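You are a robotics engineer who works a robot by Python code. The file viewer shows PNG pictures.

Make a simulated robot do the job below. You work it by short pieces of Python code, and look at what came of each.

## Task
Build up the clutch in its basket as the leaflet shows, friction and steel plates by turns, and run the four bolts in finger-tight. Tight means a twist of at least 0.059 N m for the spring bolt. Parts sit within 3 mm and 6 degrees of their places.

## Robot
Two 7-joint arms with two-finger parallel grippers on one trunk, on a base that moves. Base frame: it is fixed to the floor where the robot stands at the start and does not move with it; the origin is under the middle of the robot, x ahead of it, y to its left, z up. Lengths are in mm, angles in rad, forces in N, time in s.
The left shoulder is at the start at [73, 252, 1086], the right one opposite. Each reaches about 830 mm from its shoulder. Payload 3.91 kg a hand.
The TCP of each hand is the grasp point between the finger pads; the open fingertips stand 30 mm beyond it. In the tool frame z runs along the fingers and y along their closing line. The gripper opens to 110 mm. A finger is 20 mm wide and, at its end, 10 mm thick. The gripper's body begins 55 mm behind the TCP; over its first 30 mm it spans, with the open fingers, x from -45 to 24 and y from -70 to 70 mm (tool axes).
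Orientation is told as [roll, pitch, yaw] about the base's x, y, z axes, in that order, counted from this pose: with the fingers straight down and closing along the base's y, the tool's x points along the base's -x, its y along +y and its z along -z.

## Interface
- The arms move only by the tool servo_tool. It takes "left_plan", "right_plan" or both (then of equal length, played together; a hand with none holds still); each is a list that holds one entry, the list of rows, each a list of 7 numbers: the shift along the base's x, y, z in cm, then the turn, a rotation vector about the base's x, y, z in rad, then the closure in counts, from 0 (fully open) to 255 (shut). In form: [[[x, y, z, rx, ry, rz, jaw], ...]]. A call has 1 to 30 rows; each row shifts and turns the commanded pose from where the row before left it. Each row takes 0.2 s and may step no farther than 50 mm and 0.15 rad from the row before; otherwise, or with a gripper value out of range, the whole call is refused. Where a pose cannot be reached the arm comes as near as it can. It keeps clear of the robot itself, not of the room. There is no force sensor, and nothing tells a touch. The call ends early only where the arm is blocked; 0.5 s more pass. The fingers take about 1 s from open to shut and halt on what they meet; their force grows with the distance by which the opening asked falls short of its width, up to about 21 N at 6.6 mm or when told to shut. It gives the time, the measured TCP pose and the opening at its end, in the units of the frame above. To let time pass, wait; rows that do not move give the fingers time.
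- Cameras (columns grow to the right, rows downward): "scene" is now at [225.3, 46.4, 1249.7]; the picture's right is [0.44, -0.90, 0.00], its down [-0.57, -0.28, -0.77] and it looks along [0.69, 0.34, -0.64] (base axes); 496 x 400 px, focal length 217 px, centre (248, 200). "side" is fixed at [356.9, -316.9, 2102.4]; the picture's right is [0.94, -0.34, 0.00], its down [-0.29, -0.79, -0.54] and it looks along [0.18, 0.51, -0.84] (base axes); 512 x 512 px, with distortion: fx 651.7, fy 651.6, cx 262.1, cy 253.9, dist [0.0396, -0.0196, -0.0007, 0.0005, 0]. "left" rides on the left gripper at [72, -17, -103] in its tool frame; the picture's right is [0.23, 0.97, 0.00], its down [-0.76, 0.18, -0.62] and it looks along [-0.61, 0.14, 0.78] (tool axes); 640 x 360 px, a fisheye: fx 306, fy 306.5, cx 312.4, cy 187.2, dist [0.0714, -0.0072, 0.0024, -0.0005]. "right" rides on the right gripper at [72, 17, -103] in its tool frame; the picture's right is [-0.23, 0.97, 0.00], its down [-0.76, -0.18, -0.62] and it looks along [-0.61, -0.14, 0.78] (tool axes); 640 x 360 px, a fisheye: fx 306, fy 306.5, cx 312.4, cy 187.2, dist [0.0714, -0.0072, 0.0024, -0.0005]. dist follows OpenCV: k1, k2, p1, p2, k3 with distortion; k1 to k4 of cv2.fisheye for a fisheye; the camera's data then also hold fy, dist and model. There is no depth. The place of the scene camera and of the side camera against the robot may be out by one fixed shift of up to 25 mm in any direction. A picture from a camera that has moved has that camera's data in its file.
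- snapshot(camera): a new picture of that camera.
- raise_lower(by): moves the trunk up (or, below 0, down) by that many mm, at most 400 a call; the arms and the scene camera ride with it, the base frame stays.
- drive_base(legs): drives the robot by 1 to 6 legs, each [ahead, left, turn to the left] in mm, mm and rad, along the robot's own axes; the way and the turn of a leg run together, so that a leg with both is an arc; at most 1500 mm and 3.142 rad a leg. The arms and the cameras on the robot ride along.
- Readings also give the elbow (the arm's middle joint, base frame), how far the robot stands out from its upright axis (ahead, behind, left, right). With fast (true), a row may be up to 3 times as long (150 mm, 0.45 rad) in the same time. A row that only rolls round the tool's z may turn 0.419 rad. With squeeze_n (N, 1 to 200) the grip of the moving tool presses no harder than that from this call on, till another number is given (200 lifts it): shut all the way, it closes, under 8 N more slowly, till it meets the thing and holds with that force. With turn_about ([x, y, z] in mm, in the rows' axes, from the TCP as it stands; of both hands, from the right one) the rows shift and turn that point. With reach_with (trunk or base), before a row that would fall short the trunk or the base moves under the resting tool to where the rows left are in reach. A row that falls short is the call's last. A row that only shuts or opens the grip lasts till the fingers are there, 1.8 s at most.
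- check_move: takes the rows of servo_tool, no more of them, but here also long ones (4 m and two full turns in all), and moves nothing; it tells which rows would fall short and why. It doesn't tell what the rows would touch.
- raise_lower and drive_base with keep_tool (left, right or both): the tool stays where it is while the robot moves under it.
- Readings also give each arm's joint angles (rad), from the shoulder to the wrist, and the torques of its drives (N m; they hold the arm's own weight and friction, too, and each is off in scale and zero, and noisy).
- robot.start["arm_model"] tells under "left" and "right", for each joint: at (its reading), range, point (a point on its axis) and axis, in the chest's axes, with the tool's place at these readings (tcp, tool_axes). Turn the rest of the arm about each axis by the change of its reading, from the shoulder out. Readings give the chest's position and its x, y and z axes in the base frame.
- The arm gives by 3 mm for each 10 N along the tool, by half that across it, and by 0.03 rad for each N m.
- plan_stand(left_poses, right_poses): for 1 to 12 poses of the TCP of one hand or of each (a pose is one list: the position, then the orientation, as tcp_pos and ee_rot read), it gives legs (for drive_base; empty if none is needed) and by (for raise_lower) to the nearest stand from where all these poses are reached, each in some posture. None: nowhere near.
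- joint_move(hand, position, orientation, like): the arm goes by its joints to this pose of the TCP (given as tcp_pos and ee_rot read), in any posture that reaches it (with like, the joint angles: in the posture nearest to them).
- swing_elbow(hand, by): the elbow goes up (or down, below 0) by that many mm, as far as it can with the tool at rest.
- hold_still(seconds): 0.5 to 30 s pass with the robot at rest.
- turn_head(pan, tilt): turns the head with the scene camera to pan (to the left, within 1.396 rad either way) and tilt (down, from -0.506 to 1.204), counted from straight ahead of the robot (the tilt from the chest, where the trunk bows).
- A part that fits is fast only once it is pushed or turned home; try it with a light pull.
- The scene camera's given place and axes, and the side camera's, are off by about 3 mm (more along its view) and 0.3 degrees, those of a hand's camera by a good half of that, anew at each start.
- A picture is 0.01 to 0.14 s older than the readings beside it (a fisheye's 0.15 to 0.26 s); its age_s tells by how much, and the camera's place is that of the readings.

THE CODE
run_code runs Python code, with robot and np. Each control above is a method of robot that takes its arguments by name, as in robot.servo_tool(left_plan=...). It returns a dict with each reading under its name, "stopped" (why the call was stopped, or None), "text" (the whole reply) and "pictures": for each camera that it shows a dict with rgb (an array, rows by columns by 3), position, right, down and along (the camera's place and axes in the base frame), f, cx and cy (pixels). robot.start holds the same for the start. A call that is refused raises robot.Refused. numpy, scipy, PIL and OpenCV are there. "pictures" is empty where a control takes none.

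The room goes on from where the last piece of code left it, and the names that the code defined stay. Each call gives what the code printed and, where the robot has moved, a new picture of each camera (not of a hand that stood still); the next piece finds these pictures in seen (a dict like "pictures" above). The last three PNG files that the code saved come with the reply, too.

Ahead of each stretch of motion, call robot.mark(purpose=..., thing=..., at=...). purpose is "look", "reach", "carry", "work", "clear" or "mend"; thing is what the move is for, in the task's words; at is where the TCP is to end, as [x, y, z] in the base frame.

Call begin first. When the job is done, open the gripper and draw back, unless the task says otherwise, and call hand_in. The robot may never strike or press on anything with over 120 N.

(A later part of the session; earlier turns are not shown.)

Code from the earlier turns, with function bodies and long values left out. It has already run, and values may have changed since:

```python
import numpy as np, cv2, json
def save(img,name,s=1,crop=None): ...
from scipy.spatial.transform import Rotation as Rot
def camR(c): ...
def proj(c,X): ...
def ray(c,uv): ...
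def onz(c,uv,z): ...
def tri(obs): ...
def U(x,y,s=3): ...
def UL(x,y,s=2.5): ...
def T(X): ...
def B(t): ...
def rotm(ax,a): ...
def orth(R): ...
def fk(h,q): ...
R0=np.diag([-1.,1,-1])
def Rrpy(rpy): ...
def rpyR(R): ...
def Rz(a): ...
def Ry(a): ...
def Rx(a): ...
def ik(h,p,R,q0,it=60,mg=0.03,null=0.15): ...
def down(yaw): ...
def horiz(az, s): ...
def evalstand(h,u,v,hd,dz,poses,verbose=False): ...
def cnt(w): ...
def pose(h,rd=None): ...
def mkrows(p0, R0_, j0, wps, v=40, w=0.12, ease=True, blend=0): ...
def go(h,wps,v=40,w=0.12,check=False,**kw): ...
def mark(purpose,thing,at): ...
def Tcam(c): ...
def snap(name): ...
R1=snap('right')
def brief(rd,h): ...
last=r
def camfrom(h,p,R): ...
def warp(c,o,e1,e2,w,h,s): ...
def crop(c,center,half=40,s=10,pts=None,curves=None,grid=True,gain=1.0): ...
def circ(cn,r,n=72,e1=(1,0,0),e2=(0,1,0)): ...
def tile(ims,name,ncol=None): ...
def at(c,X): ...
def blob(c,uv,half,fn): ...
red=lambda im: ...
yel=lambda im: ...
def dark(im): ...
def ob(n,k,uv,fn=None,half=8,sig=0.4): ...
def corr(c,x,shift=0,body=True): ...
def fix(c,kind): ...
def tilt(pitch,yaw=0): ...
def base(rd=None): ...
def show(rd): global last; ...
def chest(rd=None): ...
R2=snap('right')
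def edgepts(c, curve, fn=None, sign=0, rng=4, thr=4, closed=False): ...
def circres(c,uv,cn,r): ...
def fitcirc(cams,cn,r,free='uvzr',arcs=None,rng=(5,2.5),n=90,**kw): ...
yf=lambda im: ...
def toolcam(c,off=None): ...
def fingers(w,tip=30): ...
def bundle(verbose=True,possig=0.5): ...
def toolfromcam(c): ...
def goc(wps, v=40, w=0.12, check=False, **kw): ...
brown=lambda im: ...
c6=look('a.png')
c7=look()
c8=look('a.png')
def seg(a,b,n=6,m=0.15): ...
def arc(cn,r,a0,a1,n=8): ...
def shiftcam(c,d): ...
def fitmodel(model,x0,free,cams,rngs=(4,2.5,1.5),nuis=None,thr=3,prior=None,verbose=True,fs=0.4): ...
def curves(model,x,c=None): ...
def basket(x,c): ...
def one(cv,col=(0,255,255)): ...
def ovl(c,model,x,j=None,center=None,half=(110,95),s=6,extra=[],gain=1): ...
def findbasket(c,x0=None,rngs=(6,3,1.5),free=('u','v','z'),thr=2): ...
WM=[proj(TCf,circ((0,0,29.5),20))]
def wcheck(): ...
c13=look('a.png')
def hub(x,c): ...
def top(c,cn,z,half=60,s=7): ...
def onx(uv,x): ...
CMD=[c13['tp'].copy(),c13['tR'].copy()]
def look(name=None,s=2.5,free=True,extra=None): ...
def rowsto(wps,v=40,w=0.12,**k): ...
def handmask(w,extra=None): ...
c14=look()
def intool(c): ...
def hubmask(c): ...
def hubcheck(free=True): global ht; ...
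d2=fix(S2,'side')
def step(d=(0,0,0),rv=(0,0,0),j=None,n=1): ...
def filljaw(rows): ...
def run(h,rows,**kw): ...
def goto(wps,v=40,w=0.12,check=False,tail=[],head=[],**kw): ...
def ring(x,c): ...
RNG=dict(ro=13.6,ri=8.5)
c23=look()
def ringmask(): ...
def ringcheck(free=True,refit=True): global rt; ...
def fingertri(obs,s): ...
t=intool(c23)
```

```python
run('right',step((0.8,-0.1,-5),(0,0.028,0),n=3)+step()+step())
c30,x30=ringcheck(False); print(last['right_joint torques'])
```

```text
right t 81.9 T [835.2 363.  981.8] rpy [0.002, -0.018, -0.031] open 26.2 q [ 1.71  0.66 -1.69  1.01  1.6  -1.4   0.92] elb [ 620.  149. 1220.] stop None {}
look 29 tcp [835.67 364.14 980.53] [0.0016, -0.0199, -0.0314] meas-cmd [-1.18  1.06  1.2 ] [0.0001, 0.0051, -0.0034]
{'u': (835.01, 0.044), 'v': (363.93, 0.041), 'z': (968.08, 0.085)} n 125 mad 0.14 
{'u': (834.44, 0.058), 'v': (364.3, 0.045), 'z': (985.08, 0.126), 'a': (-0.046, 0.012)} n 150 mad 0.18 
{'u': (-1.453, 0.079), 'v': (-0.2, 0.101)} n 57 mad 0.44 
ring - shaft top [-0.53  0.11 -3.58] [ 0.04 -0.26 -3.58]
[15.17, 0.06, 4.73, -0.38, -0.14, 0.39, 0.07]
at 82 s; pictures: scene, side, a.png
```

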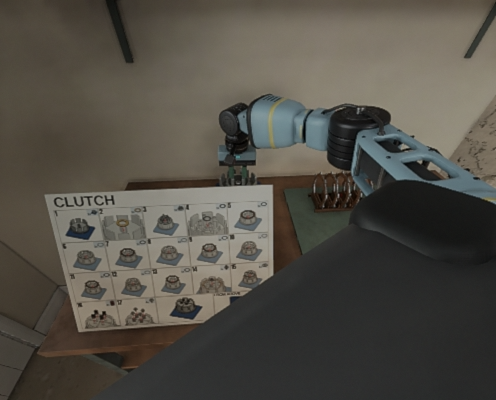

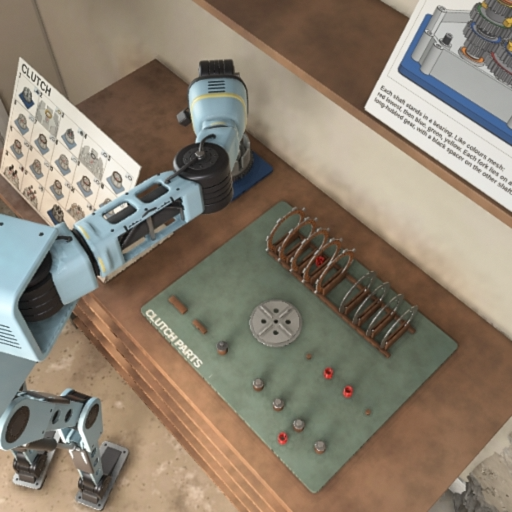

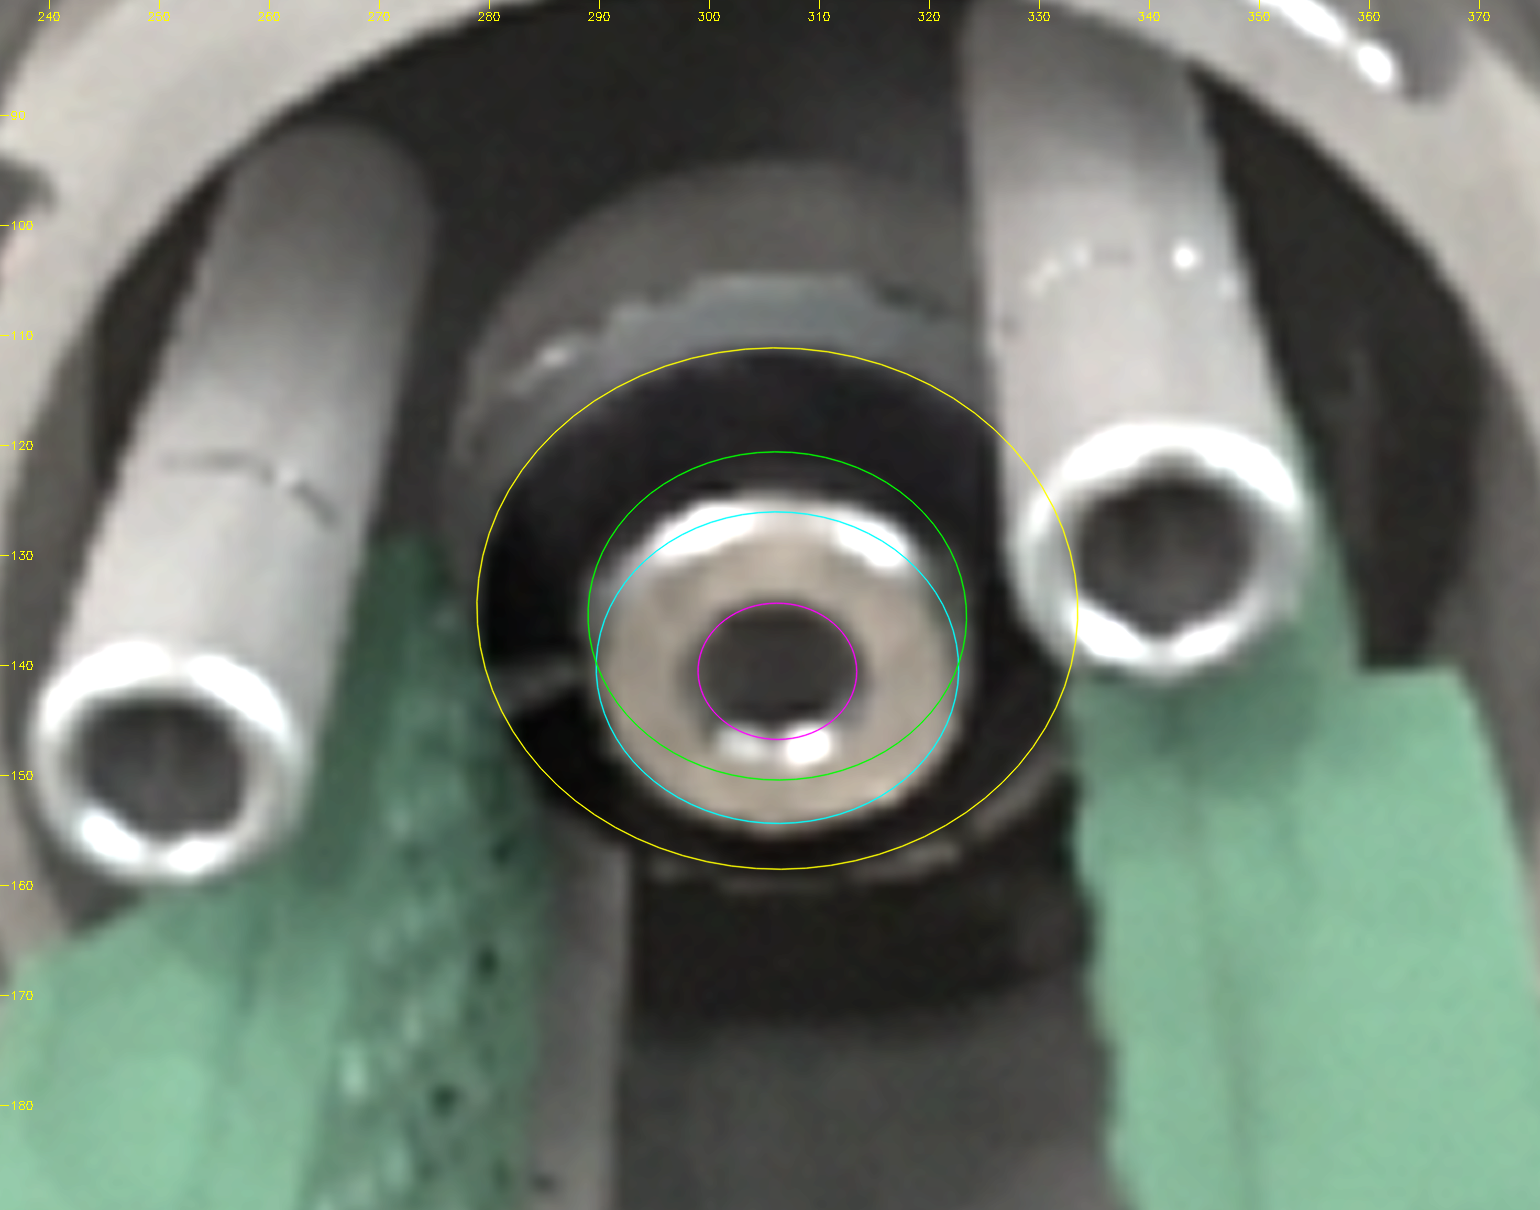

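```python
run('right',step((0,0,-4),n=2)+step()+step())
c31,x31=ringcheck(False); print(last['right_joint torques'])
run('right',step((0,0,10.5),n=3)+step()+step())
c32,x32=ringcheck(False); print(last['right_joint torques'])
```

```text
right t 82.8 T [835.2 363.  981.7] rpy [0.002, -0.018, -0.031] open 26.2 q [ 1.71  0.66 -1.69  1.01  1.6  -1.4   0.91] elb [ 620.  149. 1220.] stop None {}
look 30 tcp [835.6  364.15 980.55] [0.0015, -0.0201, -0.0315] meas-cmd [-1.26  1.08  5.21] [-0.0, 0.0049, -0.0035]
{'u': (834.93, 0.044), 'v': (363.94, 0.041), 'z': (968.15, 0.086)} n 123 mad 0.14 
{'u': (834.36, 0.057), 'v': (364.31, 0.044), 'z': (985.18, 0.124), 'a': (-0.044, 0.011)} n 149 mad 0.16 
{'u': (-1.479, 0.081), 'v': (-0.2, 0.097)} n 56 mad 0.45 
ring - shaft top [-0.52  0.11 -3.64] [ 0.05 -0.26 -3.67]
[12.57, 0.29, 3.34, -0.15, -0.03, 0.54, 0.04]
right t 83.9 T [835.2 363.  981.8] rpy [0.001, -0.015, -0.029] open 26.2 q [ 1.72  0.66 -1.68  1.02  1.59 -1.4   0.92] elb [ 621.  145. 1222.] stop None {}
look 31 tcp [835.69 364.08 980.51] [0.0011, -0.0181, -0.0305] meas-cmd [-1.16  1.01 -5.33] [-0.0003, 0.0069, -0.0025]
{'u': (834.99, 0.044), 'v': (363.88, 0.04), 'z': (968.12, 0.083)} n 127 mad 0.11 
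{'u': (834.45, 0.058), 'v': (364.26, 0.044), 'z': (985.07, 0.124), 'a': (-0.043, 0.01)} n 153 mad 0.17 
{'u': (-1.441, 0.079), 'v': (-0.196, 0.098)} n 56 mad 0.4 
ring - shaft top [-0.54  0.09 -3.64] [ 0.   -0.3  -3.59]
[23.46, 0.73, 8.28, -1.57, -0.49, 0.17, -0.03]
at 84 s; pictures: scene, side, a.png
```

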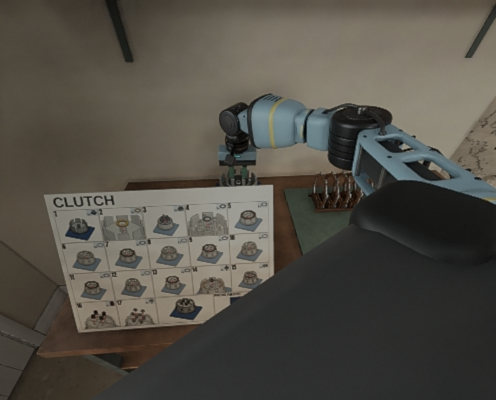

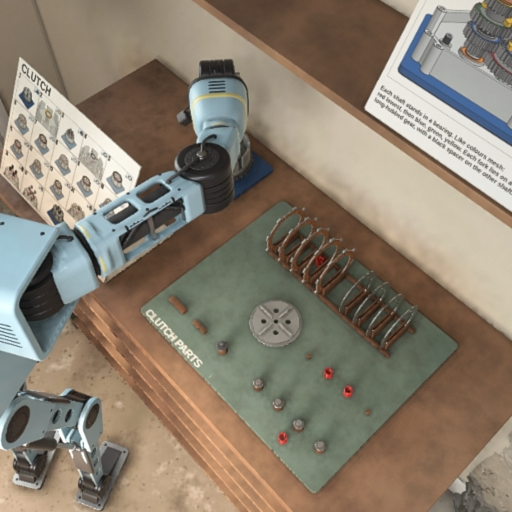

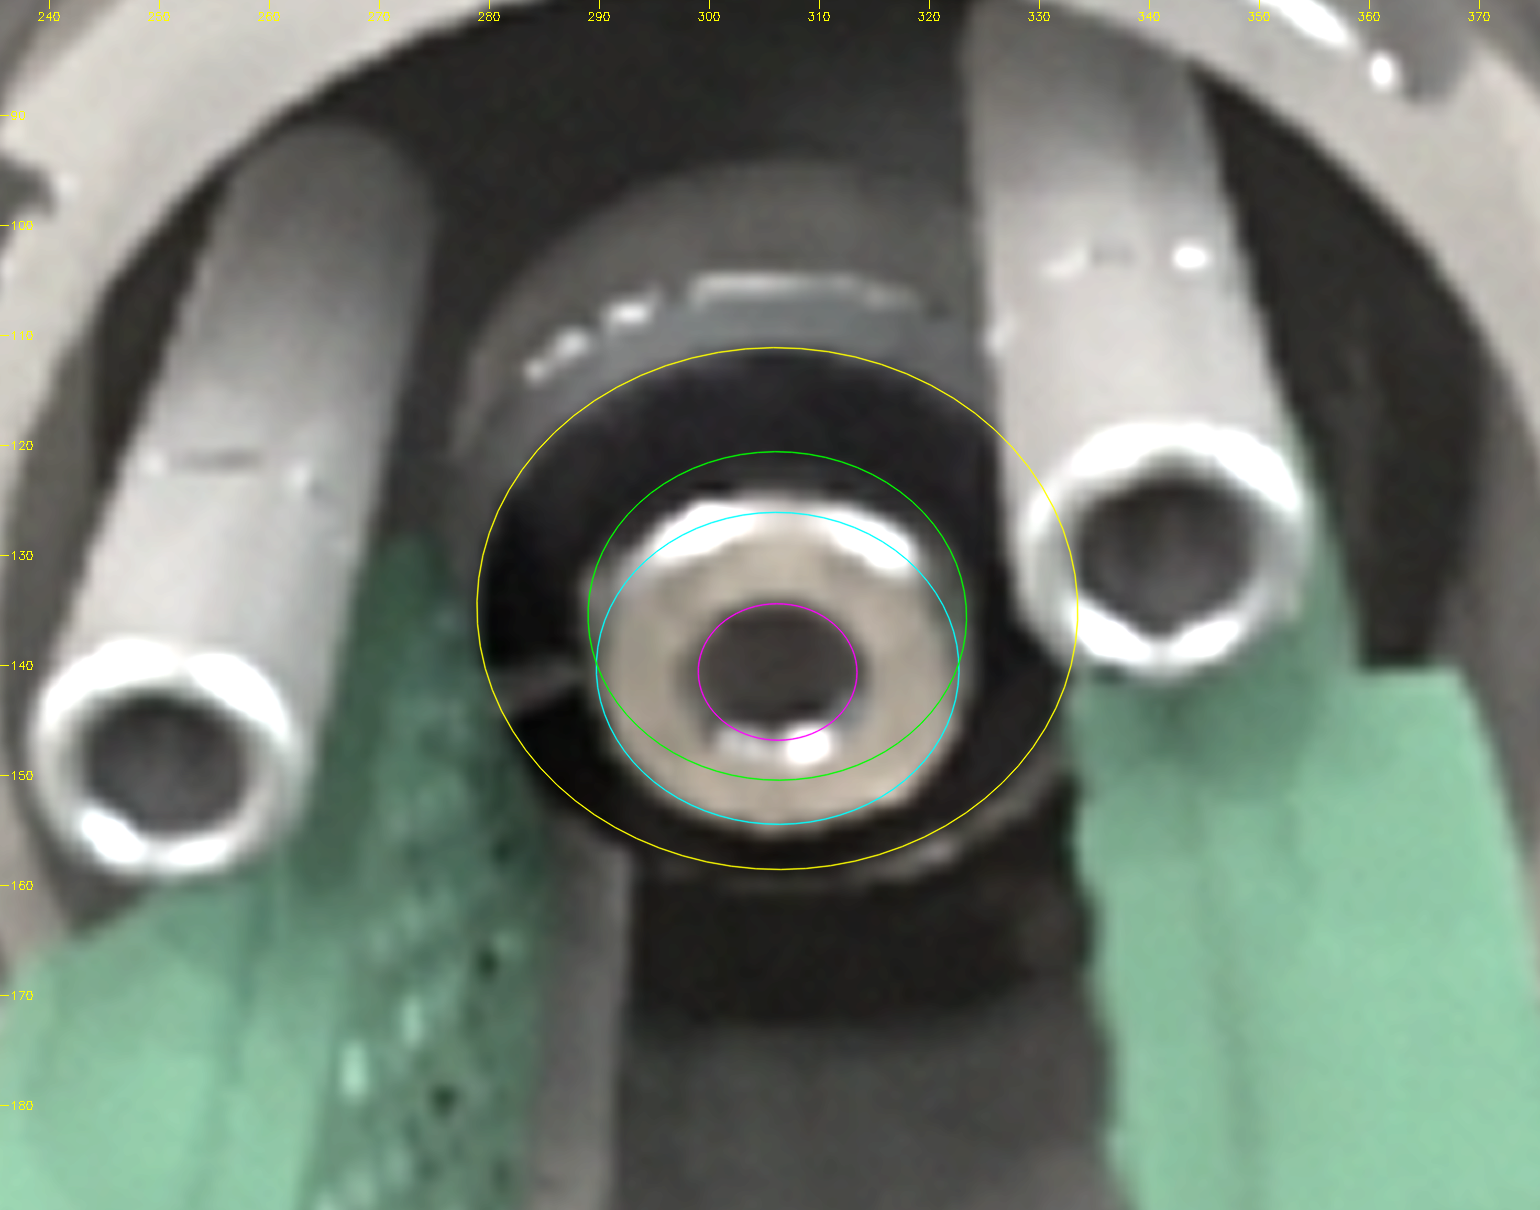

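```python
def refix(c): 
    o=fix(c['raw'],'right'); 
    for k in('tp','tR','raw','open','mask'): 
        if k in c: o[k]=c[k]
    return o
c6,c7,c13,c14,c8=[refix(c) for c in (c6,c7,c13,c14,c8)]; R1f=fix(R1,'right'); R2f=fix(R2,'right')
save(crop(c7,(170,135),(170,100),5,gain=1.2),'a.png')
save(crop(c6,(270,175),(180,95),5,gain=1.2),'b.png')
tile([crop(d2,(340,280),(90,80),6,gain=1.2),crop(R1f,(570,215),(60,60),7,gain=1.2)],'c.png')
```

```text
at 84 s; pictures: a.png, b.png
```

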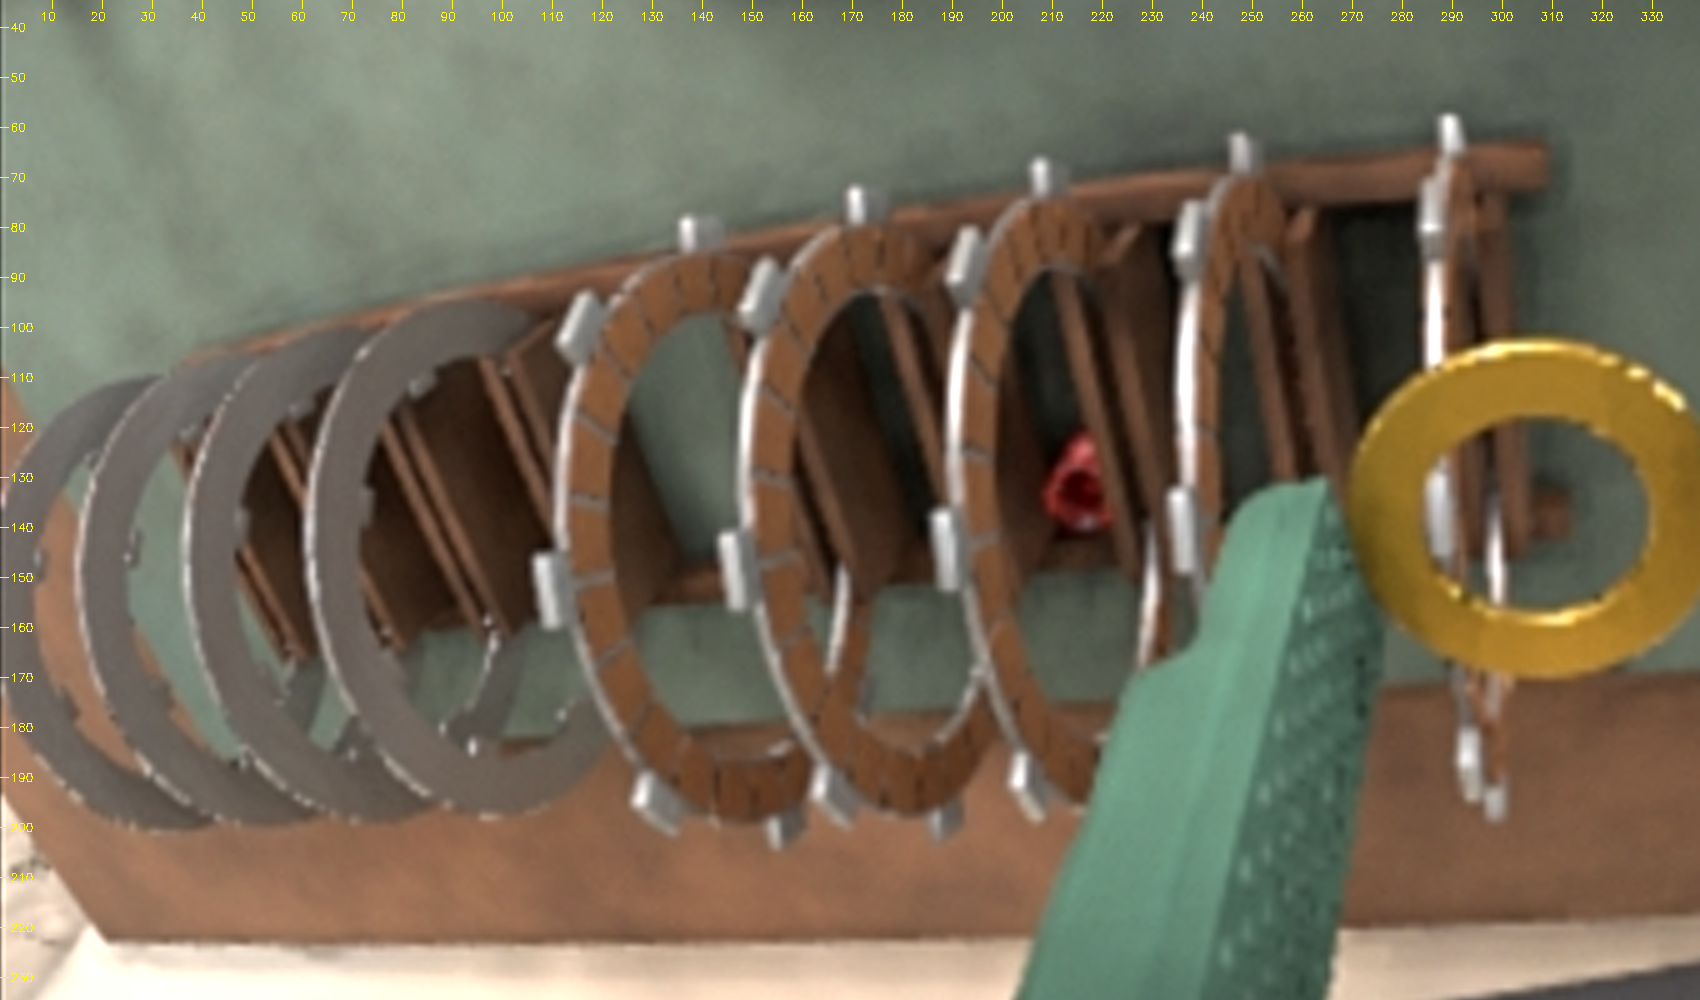

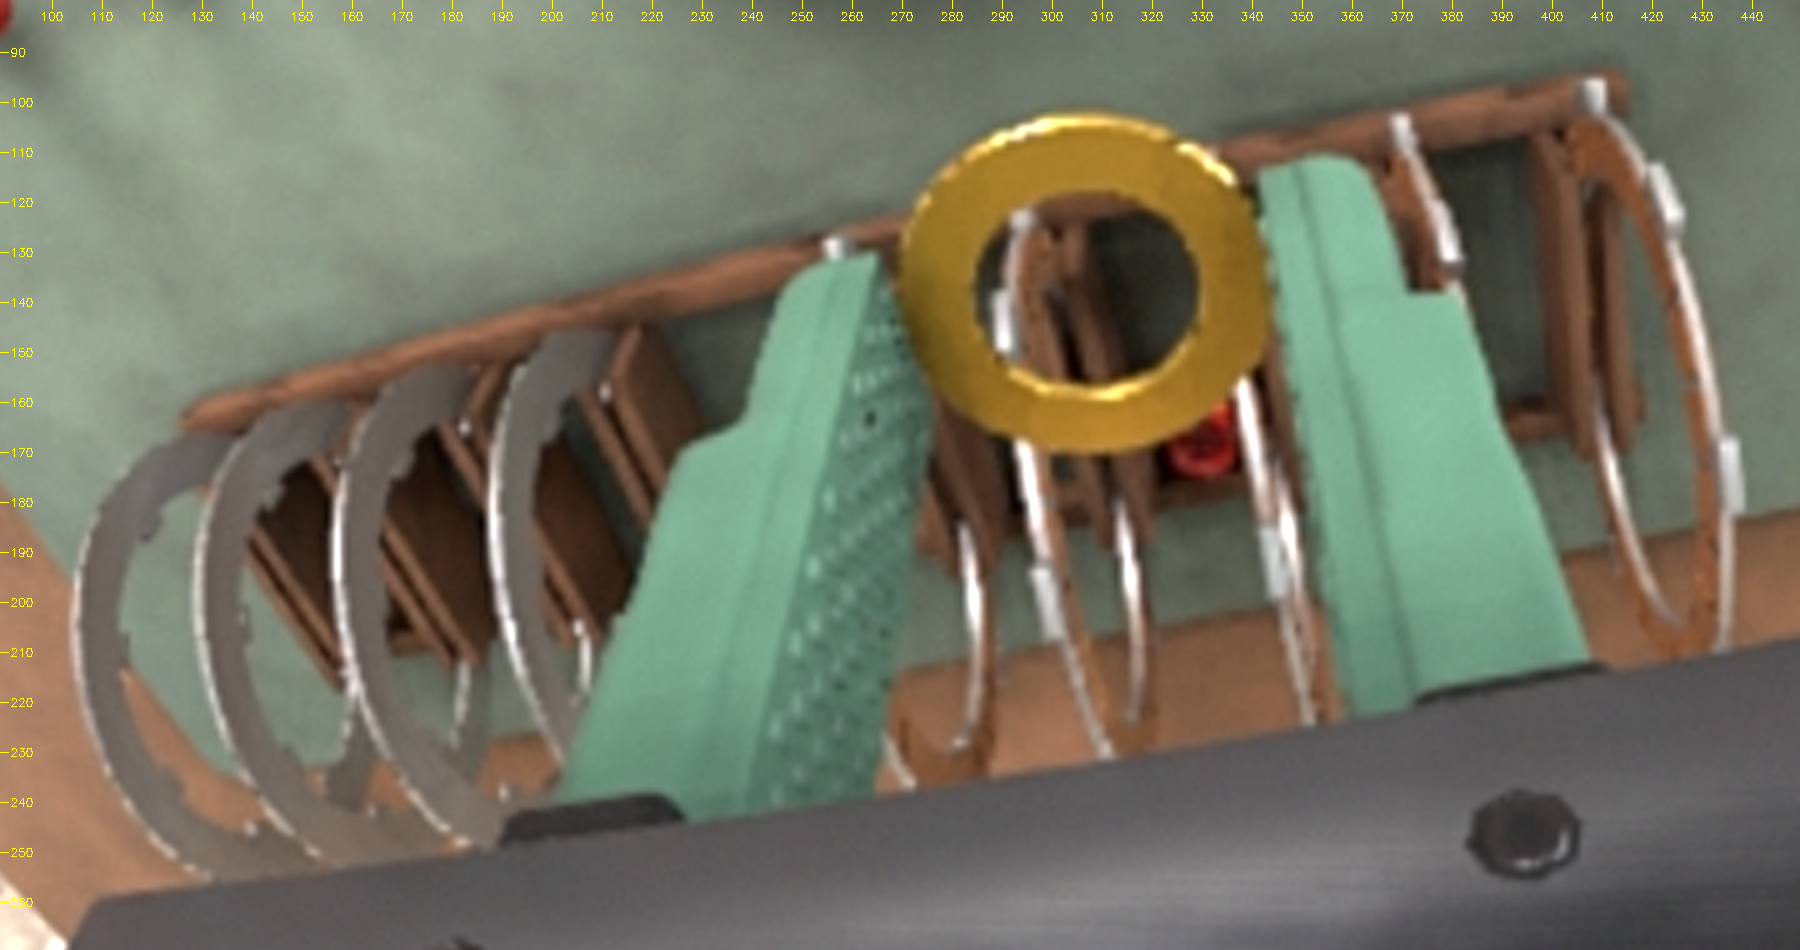

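```python
for a,b in [((287.3,137),(435.7,175)),((188.7,144.5),(344.5,192.5)),((146.5,148.5),(298.5,200)),((289.5,61),(408.5,98.5)),((247.7,64.5),(369.7,106)),((171,75),(294,123)),((138,81),(256.5,129))]:
    print(tri([(c7,a),(c6,b)]))
def side(c,v,cn=(785,955),half=72,s=6):
    im=warp(c,(cn[0]-half,v,cn[1]+half),(1,0,0),(0,0,-1),2*half,2*half,s)
    for k in range(-70,71,10):
        X=int((half+k)*s); cv2.line(im,(X,0),(X,8),(255,255,0),1); cv2.putText(im,str(cn[0]+k),(X-12,20),0,0.38,(255,255,0),1); cv2.line(im,(0,X),(8,X),(255,255,0),1); cv2.putText(im,str(cn[1]-k),(10,X+4),0,0.38,(255,255,0),1)
    return im
tile([side(c7,-38),side(c7,-103),side(R1f,95),side(c6,-200),side(d2,95),side(c7,-136)],'a.png',3)
```

```text
(array([ 760.  ,  101.78, 1004.18]), [array([-0.6,  1.3]), array([ 0.4, -1.2])])
(array([ 759.47,   29.88, 1005.12]), [array([-0.6,  1.4]), array([ 0.4, -1.4])])
(array([ 760.15,   -6.89, 1003.35]), [array([-0.5,  1.2]), array([ 0.3, -1.2])])
(array([727.41, 101.76, 929.85]), [array([-0.6,  1.2]), array([ 0.4, -1.2])])
(array([727.38,  65.64, 929.91]), [array([-0.7,  1.6]), array([ 0.5, -1.5])])
(array([726.61,  -4.62, 933.9 ]), [array([-0.7,  1.7]), array([ 0.5, -1.7])])
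(array([727.47, -42.5 , 928.23]), [array([-0.3,  0.7]), array([ 0.2, -0.7])])
at 84 s; pictures: none, as the robot has not moved
```

```python
def side(c,v,cn=(784,950),half=70,s=4.6):
    im=warp(c,(cn[0]-half,v,cn[1]+half),(1,0,0),(0,0,-1),2*half,2*half,s)
    for k in range(-60,61,20):
        X=int((half+k)*s); cv2.line(im,(X,0),(X,8),(255,255,0),1); cv2.putText(im,str(cn[0]+k),(X-12,20),0,0.38,(255,255,0),1); cv2.line(im,(0,X),(8,X),(255,255,0),1); cv2.putText(im,str(cn[1]-k),(10,X+4),0,0.38,(255,255,0),1)
    return im
tile([side(c7,-41),side(c7,-113),side(R1f,100),side(c6,-220),side(d2,100),side(c7,-149)],'a.png',3)
```

```text
at 84 s; pictures: a.png
```

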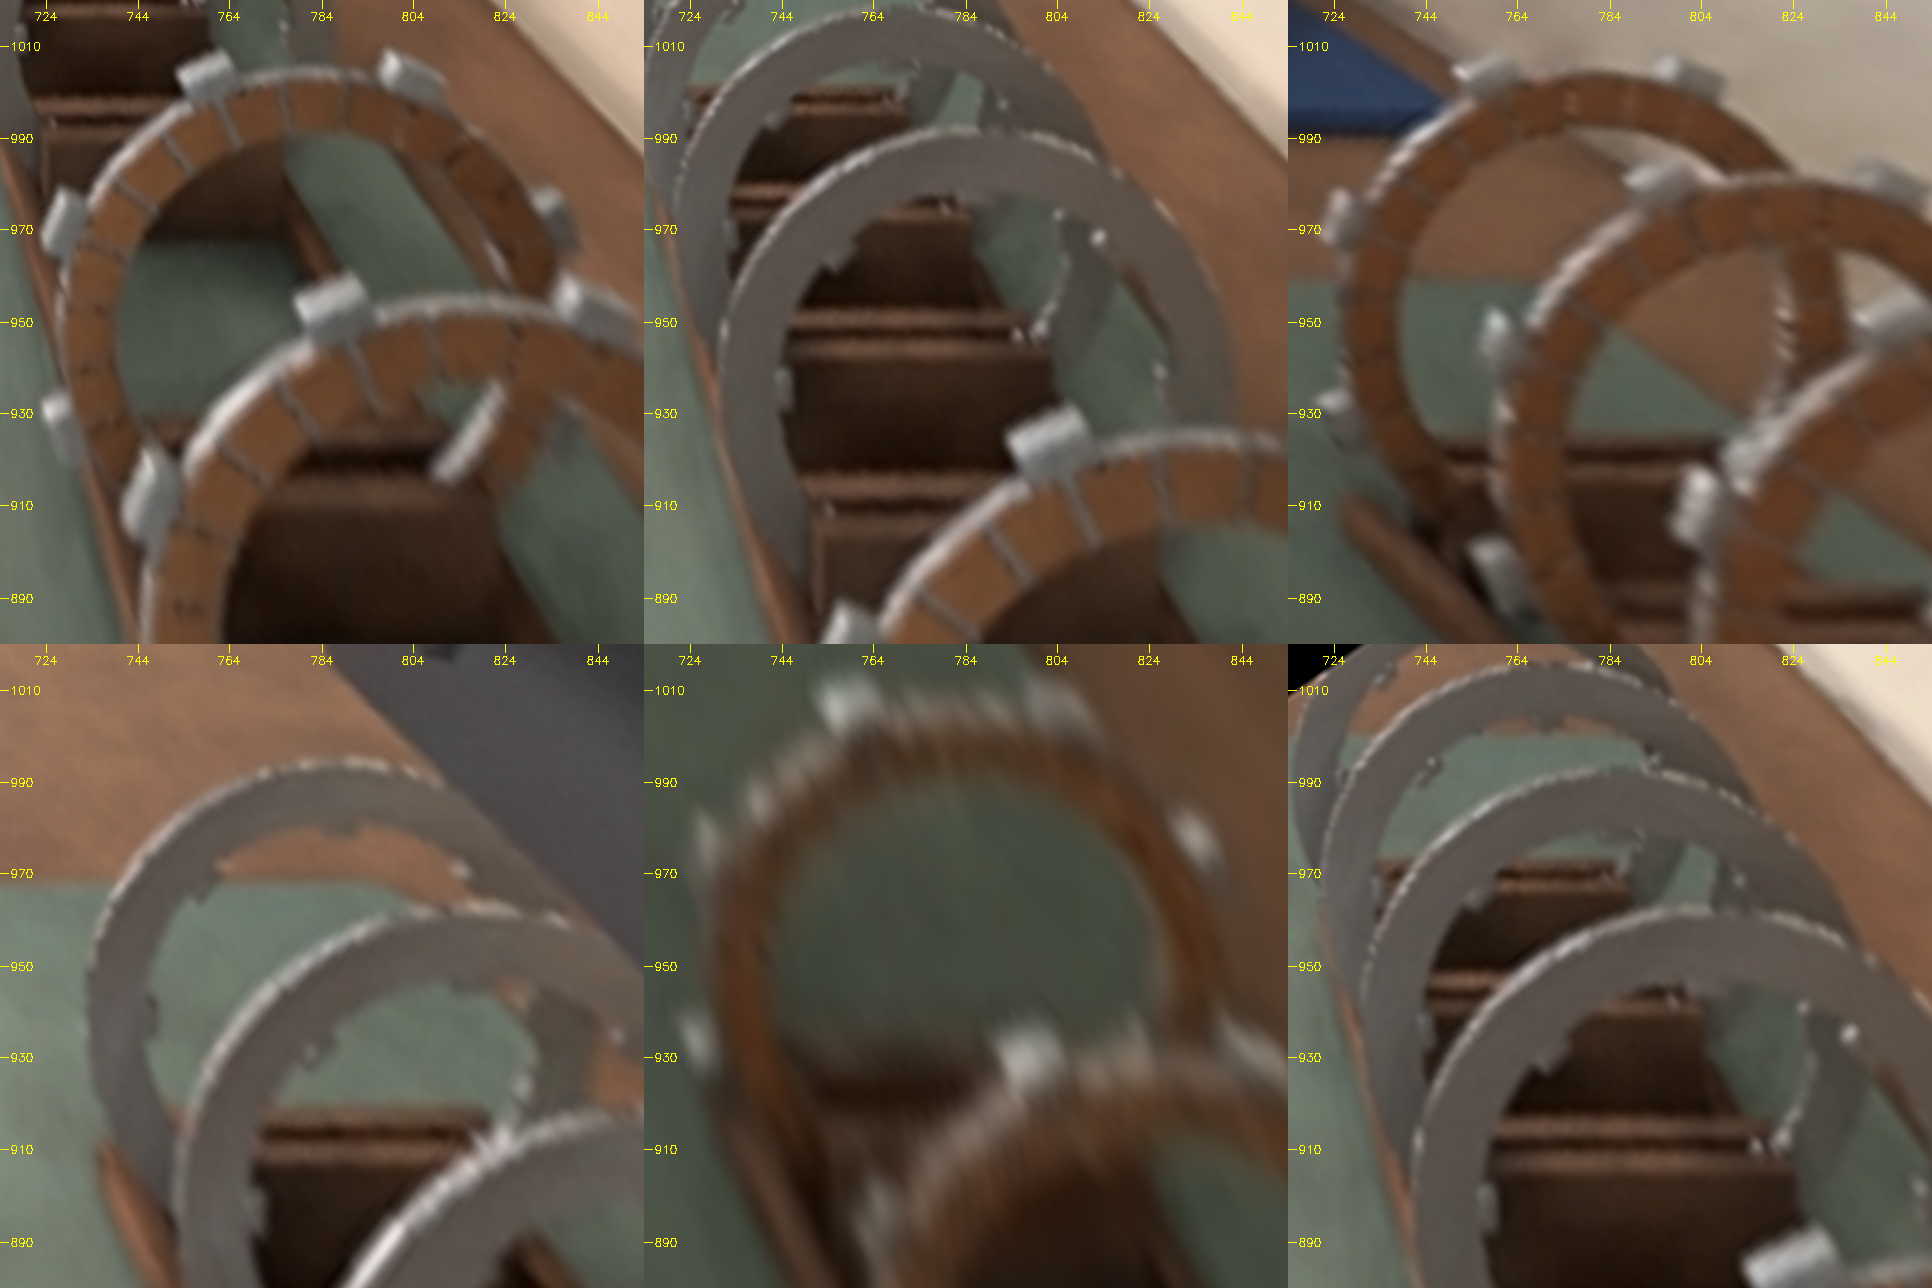

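```python
_edgepts=edgepts
def edgepts(c,curve,vis=None,**kw):
    if vis is not None and not vis.any(): return np.zeros((0,2)),np.zeros(0,int)
    uv,idx=_edgepts(c,curve,**kw)
    if vis is not None and len(idx): k=vis[idx]; uv,idx=uv[k],idx[k]
    return uv,idx
def plateR(x): return x['R']@Rot.from_rotvec([x['tx'],x['ty'],0]).as_matrix()@Rz(x['a'])
def plate(x,c):
    R=plateR(x); cn=np.array([x['u'],x['v'],x['z']]); out=[]; F=x['kind']=='F'
    cl=None if c is None else R.T@(c['position']-cn)
    def add(Pl,nr,s):
        if cl is None: out.append(cn+Pl@R.T); return
        d=cl-Pl; vis=(d[:,2]*s>0)|((d*nr).sum(1)>0)
        out.append((cn+Pl@R.T,{'vis':vis}))
    for s in(1,-1):
        h=s*x['t']/2
        for k in range(8):
            a=k*np.pi/4
            for r,sg,gap in((x['ro'],1,0.16 if F else 0.04),(x['ri'],-1,0.04 if F else 0.15)):
                Pl=arc((0,0,h),r,a+gap,a+np.pi/4-gap,7); add(Pl,sg*Pl*[1,1,0],s)
            e=np.array([np.cos(a),np.sin(a),0]); t=np.array([-e[1],e[0],0]); z=np.array([0,0,h]); sg=1 if F else -1
            add(seg(e*x['rt']-t*x['w']/2+z,e*x['rt']+t*x['w']/2+z,4,0.25),sg*e,s)
            r0_=x['ro'] if F else x['ri']
            for q in(1,-1): add(seg(e*r0_+q*t*x['w']/2+z,e*x['rt']+q*t*x['w']/2+z,3,0.35),q*t,s)
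    for k in range(8):
        a=k*np.pi/4; e=np.array([np.cos(a),np.sin(a),0]); t=np.array([-e[1],e[0],0]); sg=1 if F else -1
        for q in(1,-1):
            p=e*x['rt']+q*t*x['w']/2; Pl=seg(p-[0,0,x['t']/2],p+[0,0,x['t']/2],3,0.3)
            if cl is None: out.append(cn+Pl@R.T)
            else: d=cl-Pl; out.append((cn+Pl@R.T,{'vis':((d@(sg*e)>0)|(d@(q*t)>0))&F}))
    return out
def curves(model,x,c=None):
    o=[]
    for cv in model(x,c):
        if cv is None: continue
        if isinstance(cv,tuple):
            v=cv[1].get('vis'); cv=cv[0] if v is None else cv[0][v]
        if len(cv)>1: o.append(cv)
    return o
RK=np.array([[0,1,0],[0,0,1],[1,0,0]],float)   # plate x = up, y = +u, normal = +v
print(np.linalg.det(RK))
FP=dict(kind='F',R=RK,tx=0,ty=0,a=np.pi/8,ro=55,ri=43,rt=61,w=10,t=3,u=783.5,v=-42.5,z=948.5)
SP=dict(kind='S',R=RK,tx=0,ty=0,a=0,ro=55,ri=42.7,rt=39,w=6,t=1.8,u=783.5,v=-108,z=943.5)
c7['mask']=handmask(36.4,WM); c6['mask']=handmask(36.4,WM); R1f['mask']=handmask(110)
f1=fitmodel(plate,FP,['u','v','z','a','ro','ri','rt','w','t','ty'],[c7,c6],rngs=(2.5,1.5,1.2),nuis=1.2)
s1_=fitmodel(plate,SP,['u','v','z','a','ro','ri','rt','w','t','ty'],[c7,c6],rngs=(3,2,1.2),nuis=1.2)
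tile([ovl(c7,plate,f1,0,half=(45,70),s=7),ovl(c7,plate,s1_,0,half=(45,70),s=7),ovl(c6,plate,s1_,1,half=(45,70),s=7)],'a.png')
```

```text
1.0
{'u': (783.54, 3.034), 'v': (-42.63, 2.637), 'z': (947.73, 4.76), 'a': (0.387, 0.003), 'ro': (55.17, 1.08), 'ri': (43.62, 0.859), 'rt': (61.37, 1.192), 'w': (11.21, 0.338), 't': (2.957, 0.152), 'ty': (0.0, 0.003)} n 300 mad 0.24 [[0.6, -0.4, 0.1], [-0.6, 0.4, -0.1]]
{'u': (783.02, 3.182), 'v': (-106.26, 3.924), 'z': (944.06, 5.057), 'a': (-0.005, 0.005), 'ro': (55.19, 1.113), 'ri': (41.5, 0.836), 'rt': (38.46, 0.785), 'w': (8.66, 0.343), 't': (0.26, 0.178), 'ty': (0.003, 0.004)} n 283 mad 0.3 [[0.6, -0.3, 0.3], [-0.6, 0.3, -0.3]]
at 84 s; pictures: a.png
```

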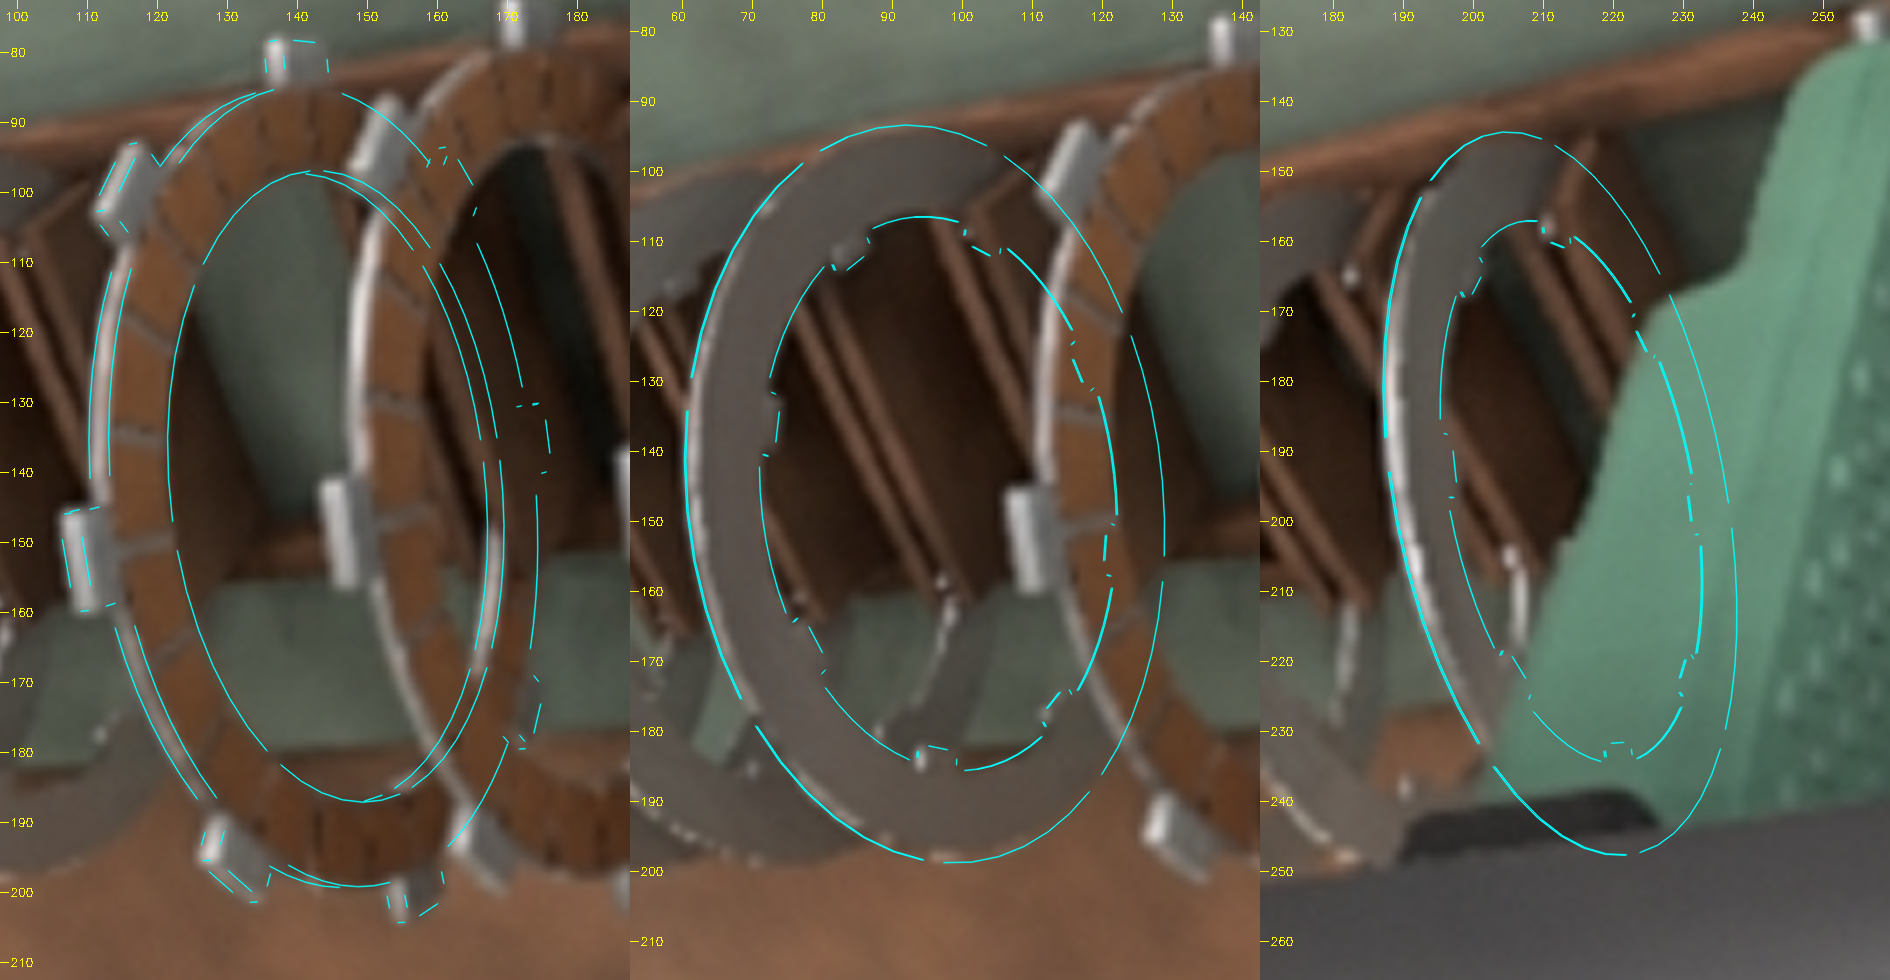

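```python
BC=np.array([835.2,363.4,968.0])
def placeR(az,th):
    z=np.array([np.cos(az)*np.cos(th),np.sin(az)*np.cos(th),-np.sin(th)]); y=np.array([np.cos(az)*np.sin(th),np.sin(az)*np.sin(th),np.cos(th)])
    return np.stack([np.cross(y,z),y,z],1)
def pickR(ph): return Ry(-ph)@R0
cp,cr=chest()
def ikw(p,R,q0,null=0.15):
    q,err,mg,pts=ik('right',cr.T@(np.array(p,float)-cp),cr.T@R,q0,null=null); return q,err,(cp+pts@cr.T)
def simpath(p,R,q,wps):
    rows,out=mkrows(p,R,0,wps)
    for i,(pp,RR) in enumerate(out):
        q,err,pts=ikw(pp,RR,q,0.0)
        if i%3==0 or i==len(out)-1: print('  ',i,pp.round(),q,round(err,1),'elb',pts[3].round(),'wr',pts[5].round())
    return out[-1][0],out[-1][1],q
az=np.pi/4-0.015; Rp=placeR(az,0.175); Pp=BC+[0,0,3]-74*Rp[:,2]
for ph in (0.393,1.178):
    Rk=pickR(ph); Pk=np.array([783,101.5,949])-74*Rk[:,2]
    print('ph',ph); p,R,q=simpath(CMD[0],CMD[1],np.array(last['right_joint angles']),[(CMD[0]+[0,0,55],None),(Pk-45*Rk[:,2],Rk),(Pk,Rk)])
    print(' carry'); simpath(p,R,q,[(Pk+[0,0,50],Rk),(Pp+[0,0,60],Rp),(Pp,Rp)])
```

```text
ph 0.393
   0 [ 837.  363. 1007.] [ 1.76  0.67 -1.68  1.04  1.6  -1.44  0.93] 0.0 elb [ 618.  143. 1230.] wr [ 832.  363. 1197.]
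   3 [ 808.  288. 1046.] [ 1.85  0.98 -1.69  1.47  1.51 -1.44  1.05] 0.0 elb [ 597.   43. 1251.] wr [ 784.  288. 1234.]
   6 [ 768.  182. 1053.] [ 1.9   1.36 -1.71  1.86  1.34 -1.39  1.06] 0.0 elb [ 530.  -65. 1247.] wr [ 716.  182. 1236.]
   9 [ 748.  102. 1033.] [ 1.87  1.63 -1.75  2.    1.2  -1.25  0.97] 0.0 elb [ 463. -121. 1236.] wr [ 675.  101. 1209.]
   10 [ 755.  102. 1017.] [ 1.85  1.61 -1.78  1.97  1.19 -1.2   0.98] 0.0 elb [ 468. -117. 1235.] wr [ 682.  101. 1193.]
 carry
   0 [ 755.  102. 1038.] [ 1.88  1.61 -1.75  1.98  1.22 -1.26  0.96] 0.0 elb [ 467. -119. 1236.] wr [ 682.  101. 1214.]
   3 [ 759.  137. 1063.] [ 1.91  1.62 -1.72  1.99  1.31 -1.13  1.07] 0.0 elb [ 464. -120. 1237.] wr [ 679.  101. 1231.]
   6 [ 766.  186. 1058.] [ 1.88  1.62 -1.78  2.02  1.3  -0.79  1.3 ] 0.0 elb [ 465. -120. 1235.] wr [ 671.  107. 1203.]
   9 [ 772.  234. 1053.] [ 1.82  1.58 -1.86  2.03  1.02 -0.43  1.76] 0.0 elb [ 476. -112. 1233.] wr [ 662.  124. 1161.]
   12 [ 779.  283. 1047.] [ 1.21  1.47 -1.37  2.02 -0.08 -0.3   2.97] 1.4 elb [ 499.  -93. 1210.] wr [ 653.  155. 1110.]
   15 [ 783.  313. 1001.] [ 0.35  1.11 -0.48  1.91 -0.32 -0.28  2.97] 0.0 elb [ 474.  -67. 1087.] wr [ 649.  182. 1034.]
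   16 [783. 313. 984.] [ 0.32  1.07 -0.46  1.87 -0.37 -0.25  2.97] 0.0 elb [ 468.  -62. 1072.] wr [ 649.  182. 1017.]
ph 1.178
   0 [ 837.  363. 1006.] [ 1.76  0.67 -1.68  1.04  1.6  -1.44  0.93] 0.0 elb [ 618.  143. 1230.] wr [ 832.  363. 1196.]
   3 [ 804.  310. 1032.] [ 1.85  0.97 -1.73  1.57  1.37 -1.35  1.19] 0.0 elb [ 598.   47. 1249.] wr [ 756.  311. 1215.]
   6 [ 756.  234. 1018.] [ 1.83  1.3  -1.83  2.07  0.88 -1.27  1.48] 0.0 elb [ 545.  -48. 1238.] wr [ 650.  235. 1176.]
   9 [ 709.  158. 1005.] [ 1.69  1.59 -1.96  2.37  0.23 -1.22  1.73] 0.0 elb [ 469. -117. 1227.] wr [ 557.  159. 1119.]
   12 [699. 102. 984.] [ 1.57  1.71 -2.12  2.33 -0.34 -1.16  2.01] 0.0 elb [ 433. -138. 1229.] wr [ 524.  102. 1056.]
   13 [715. 102. 977.] [ 1.58  1.67 -2.12  2.28 -0.33 -1.13  2.03] 0.0 elb [ 443. -133. 1227.] wr [ 539.  102. 1050.]
 carry
   0 [715. 102. 998.] [ 1.61  1.72 -2.07  2.32 -0.26 -1.11  1.95] 0.0 elb [ 430. -139. 1230.] wr [ 539.  102. 1071.]
   3 [ 726.  138. 1030.] [ 1.69  1.74 -1.98  2.34 -0.06 -0.96  2.  ] 0.0 elb [ 427. -141. 1231.] wr [ 557.  113. 1112.]
   6 [ 742.  186. 1034.] [ 1.74  1.66 -1.98  2.28  0.   -0.78  2.27] 0.0 elb [ 449. -129. 1228.] wr [ 582.  127. 1117.]
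   9 [ 757.  234. 1038.] [ 1.77  1.57 -2.01  2.18 -0.1  -0.6   2.68] 0.0 elb [ 477. -111. 1227.] wr [ 608.  143. 1110.]
   12 [ 773.  282. 1042.] [ 0.62  1.41 -0.8   2.07 -0.23 -0.45  2.97] 1.5 elb [ 490.  -95. 1181.] wr [ 633.  164. 1093.]
   15 [ 783.  313. 1001.] [ 0.35  1.12 -0.48  1.91 -0.32 -0.28  2.97] 0.0 elb [ 474.  -67. 1087.] wr [ 649.  182. 1034.]
   16 [783. 313. 984.] [ 0.32  1.07 -0.46  1.87 -0.37 -0.25  2.97] 0.0 elb [ 468.  -62. 1072.] wr [ 649.  182. 1017.]
at 84 s; pictures: none, as the robot has not moved
```

```python
def fkw(q):
    t,R,pts,_=fk('right',q); return cp+cr@t,cr@R,cp+pts@cr.T
def boxpts(x,y,z,n=4): return np.array([[a,b,c_] for a in np.linspace(*x,n) for b in np.linspace(*y,n) for c_ in np.linspace(*z,n)])
HANDP=np.vstack([boxpts((-10,10),(-20,20),(-55,30)),boxpts((-45,26),(-72,72),(-125,-55),5),boxpts((50,100),(-5,45),(-135,-85))])
PLP=circ((0,0,74),62,24,(1,0,0),(0,0,1))
def dbox(P,lo,hi): return np.linalg.norm(np.maximum(np.maximum(np.array(lo)-P,P-np.array(hi)),0),axis=1)
def clear(P,vmax=103,vmin=-220):
    o={}
    rr=np.hypot(P[:,0]-783.5,P[:,2]-949); o['rack']=np.hypot(np.maximum(rr-62,0),np.maximum(np.maximum(P[:,1]-vmax,vmin-P[:,1]),0)).min()
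    o['walls']=dbox(P,(735,-232,880),(825,113,922)).min()
    rr=np.hypot(P[:,0]-BC[0],P[:,1]-BC[1]); o['bask']=min(np.hypot(np.maximum(rr-66,0),np.maximum(P[:,2]-968,0)).min(),np.hypot(np.maximum(rr-31,0),np.maximum(P[:,2]-985,0)).min())
    o['leaf']=min(dbox(P,(430,295,880),(585,730,1150)).min(),dbox(P,(430,295,880),(630,730,960)).min()); o['table']=P[:,2].min()-889; o['wall']=945-P[:,0].max()
    return o
def jpath(q0,q1,pl=True,n=20,pr=True,**k):
    m={}
    for s in np.linspace(0,1,n+1):
        p,R,pts=fkw(q0+(q1-q0)*s); P=np.vstack([HANDP]+([PLP] if pl else []))@R.T+p
        o=clear(P,**k); fa=seg(pts[3],pts[5],8,0); o2=clear(np.vstack([fa,seg(pts[1],pts[3],8,0),seg(pts[5],p-100*R[:,2],3,0)]),**k)
        for a in o: m[a]=min(m.get(a,1e9),o[a],o2[a]-55)
        if pr and int(round(s*n))%4==0: print('   ',round(s,2),p.round(),(p+74*R[:,2]).round(),R[:,2].round(2))
    print({a:round(b) for a,b in m.items()})
Rk=pickR(0.393); Pk=np.array([783,101.5,949])-74*Rk[:,2]
qa,e,_=ikw(Pk+[-10,10,60],Rk,[1.88,1.61,-1.75,1.98,1.22,-1.26,0.96],0)
qb,e,pts=ikw(Pp+[0,0,45],Rp,[1.8,1.4,-1.9,1.9,2.3,0.45,0.9],0); print(qa,qb,e,pts[3])
qc,e,pts=ikw(Pp,Rp,qb,0); print(qc,e,pts[3])
jpath(qa,qb,vmax=67)
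```

```text
[ 1.94  1.61 -1.68  2.02  1.26 -1.38  0.96] [ 1.69  1.33 -2.04  1.96  2.33  0.55  0.71] 2.458860415321804e-13 [ 534.34  -59.1  1216.56]
[ 1.57  1.26 -2.04  1.87  2.18  0.62  0.85] 2.186526703774197e-13 [ 545.37  -43.41 1200.35]
    0.0 [ 745.  112. 1077.] [ 773.  112. 1009.] [ 0.38  0.   -0.92]
    0.2 [ 735.  202. 1050.] [758. 229. 985.] [ 0.31  0.37 -0.87]
    0.4 [ 726.  274. 1044.] [745. 323. 993.] [ 0.26  0.66 -0.7 ]
    0.6 [ 731.  319. 1049.] [ 754.  380. 1014.] [ 0.31  0.82 -0.47]
    0.8 [ 753.  332. 1048.] [ 789.  394. 1027.] [ 0.48  0.83 -0.28]
    1.0 [ 783.  313. 1029.] [ 835.  363. 1016.] [ 0.71  0.69 -0.17]
{'rack': 45, 'walls': 26, 'bask': 0, 'leaf': 20, 'table': 38, 'wall': 48}
at 84 s; pictures: none, as the robot has not moved
```

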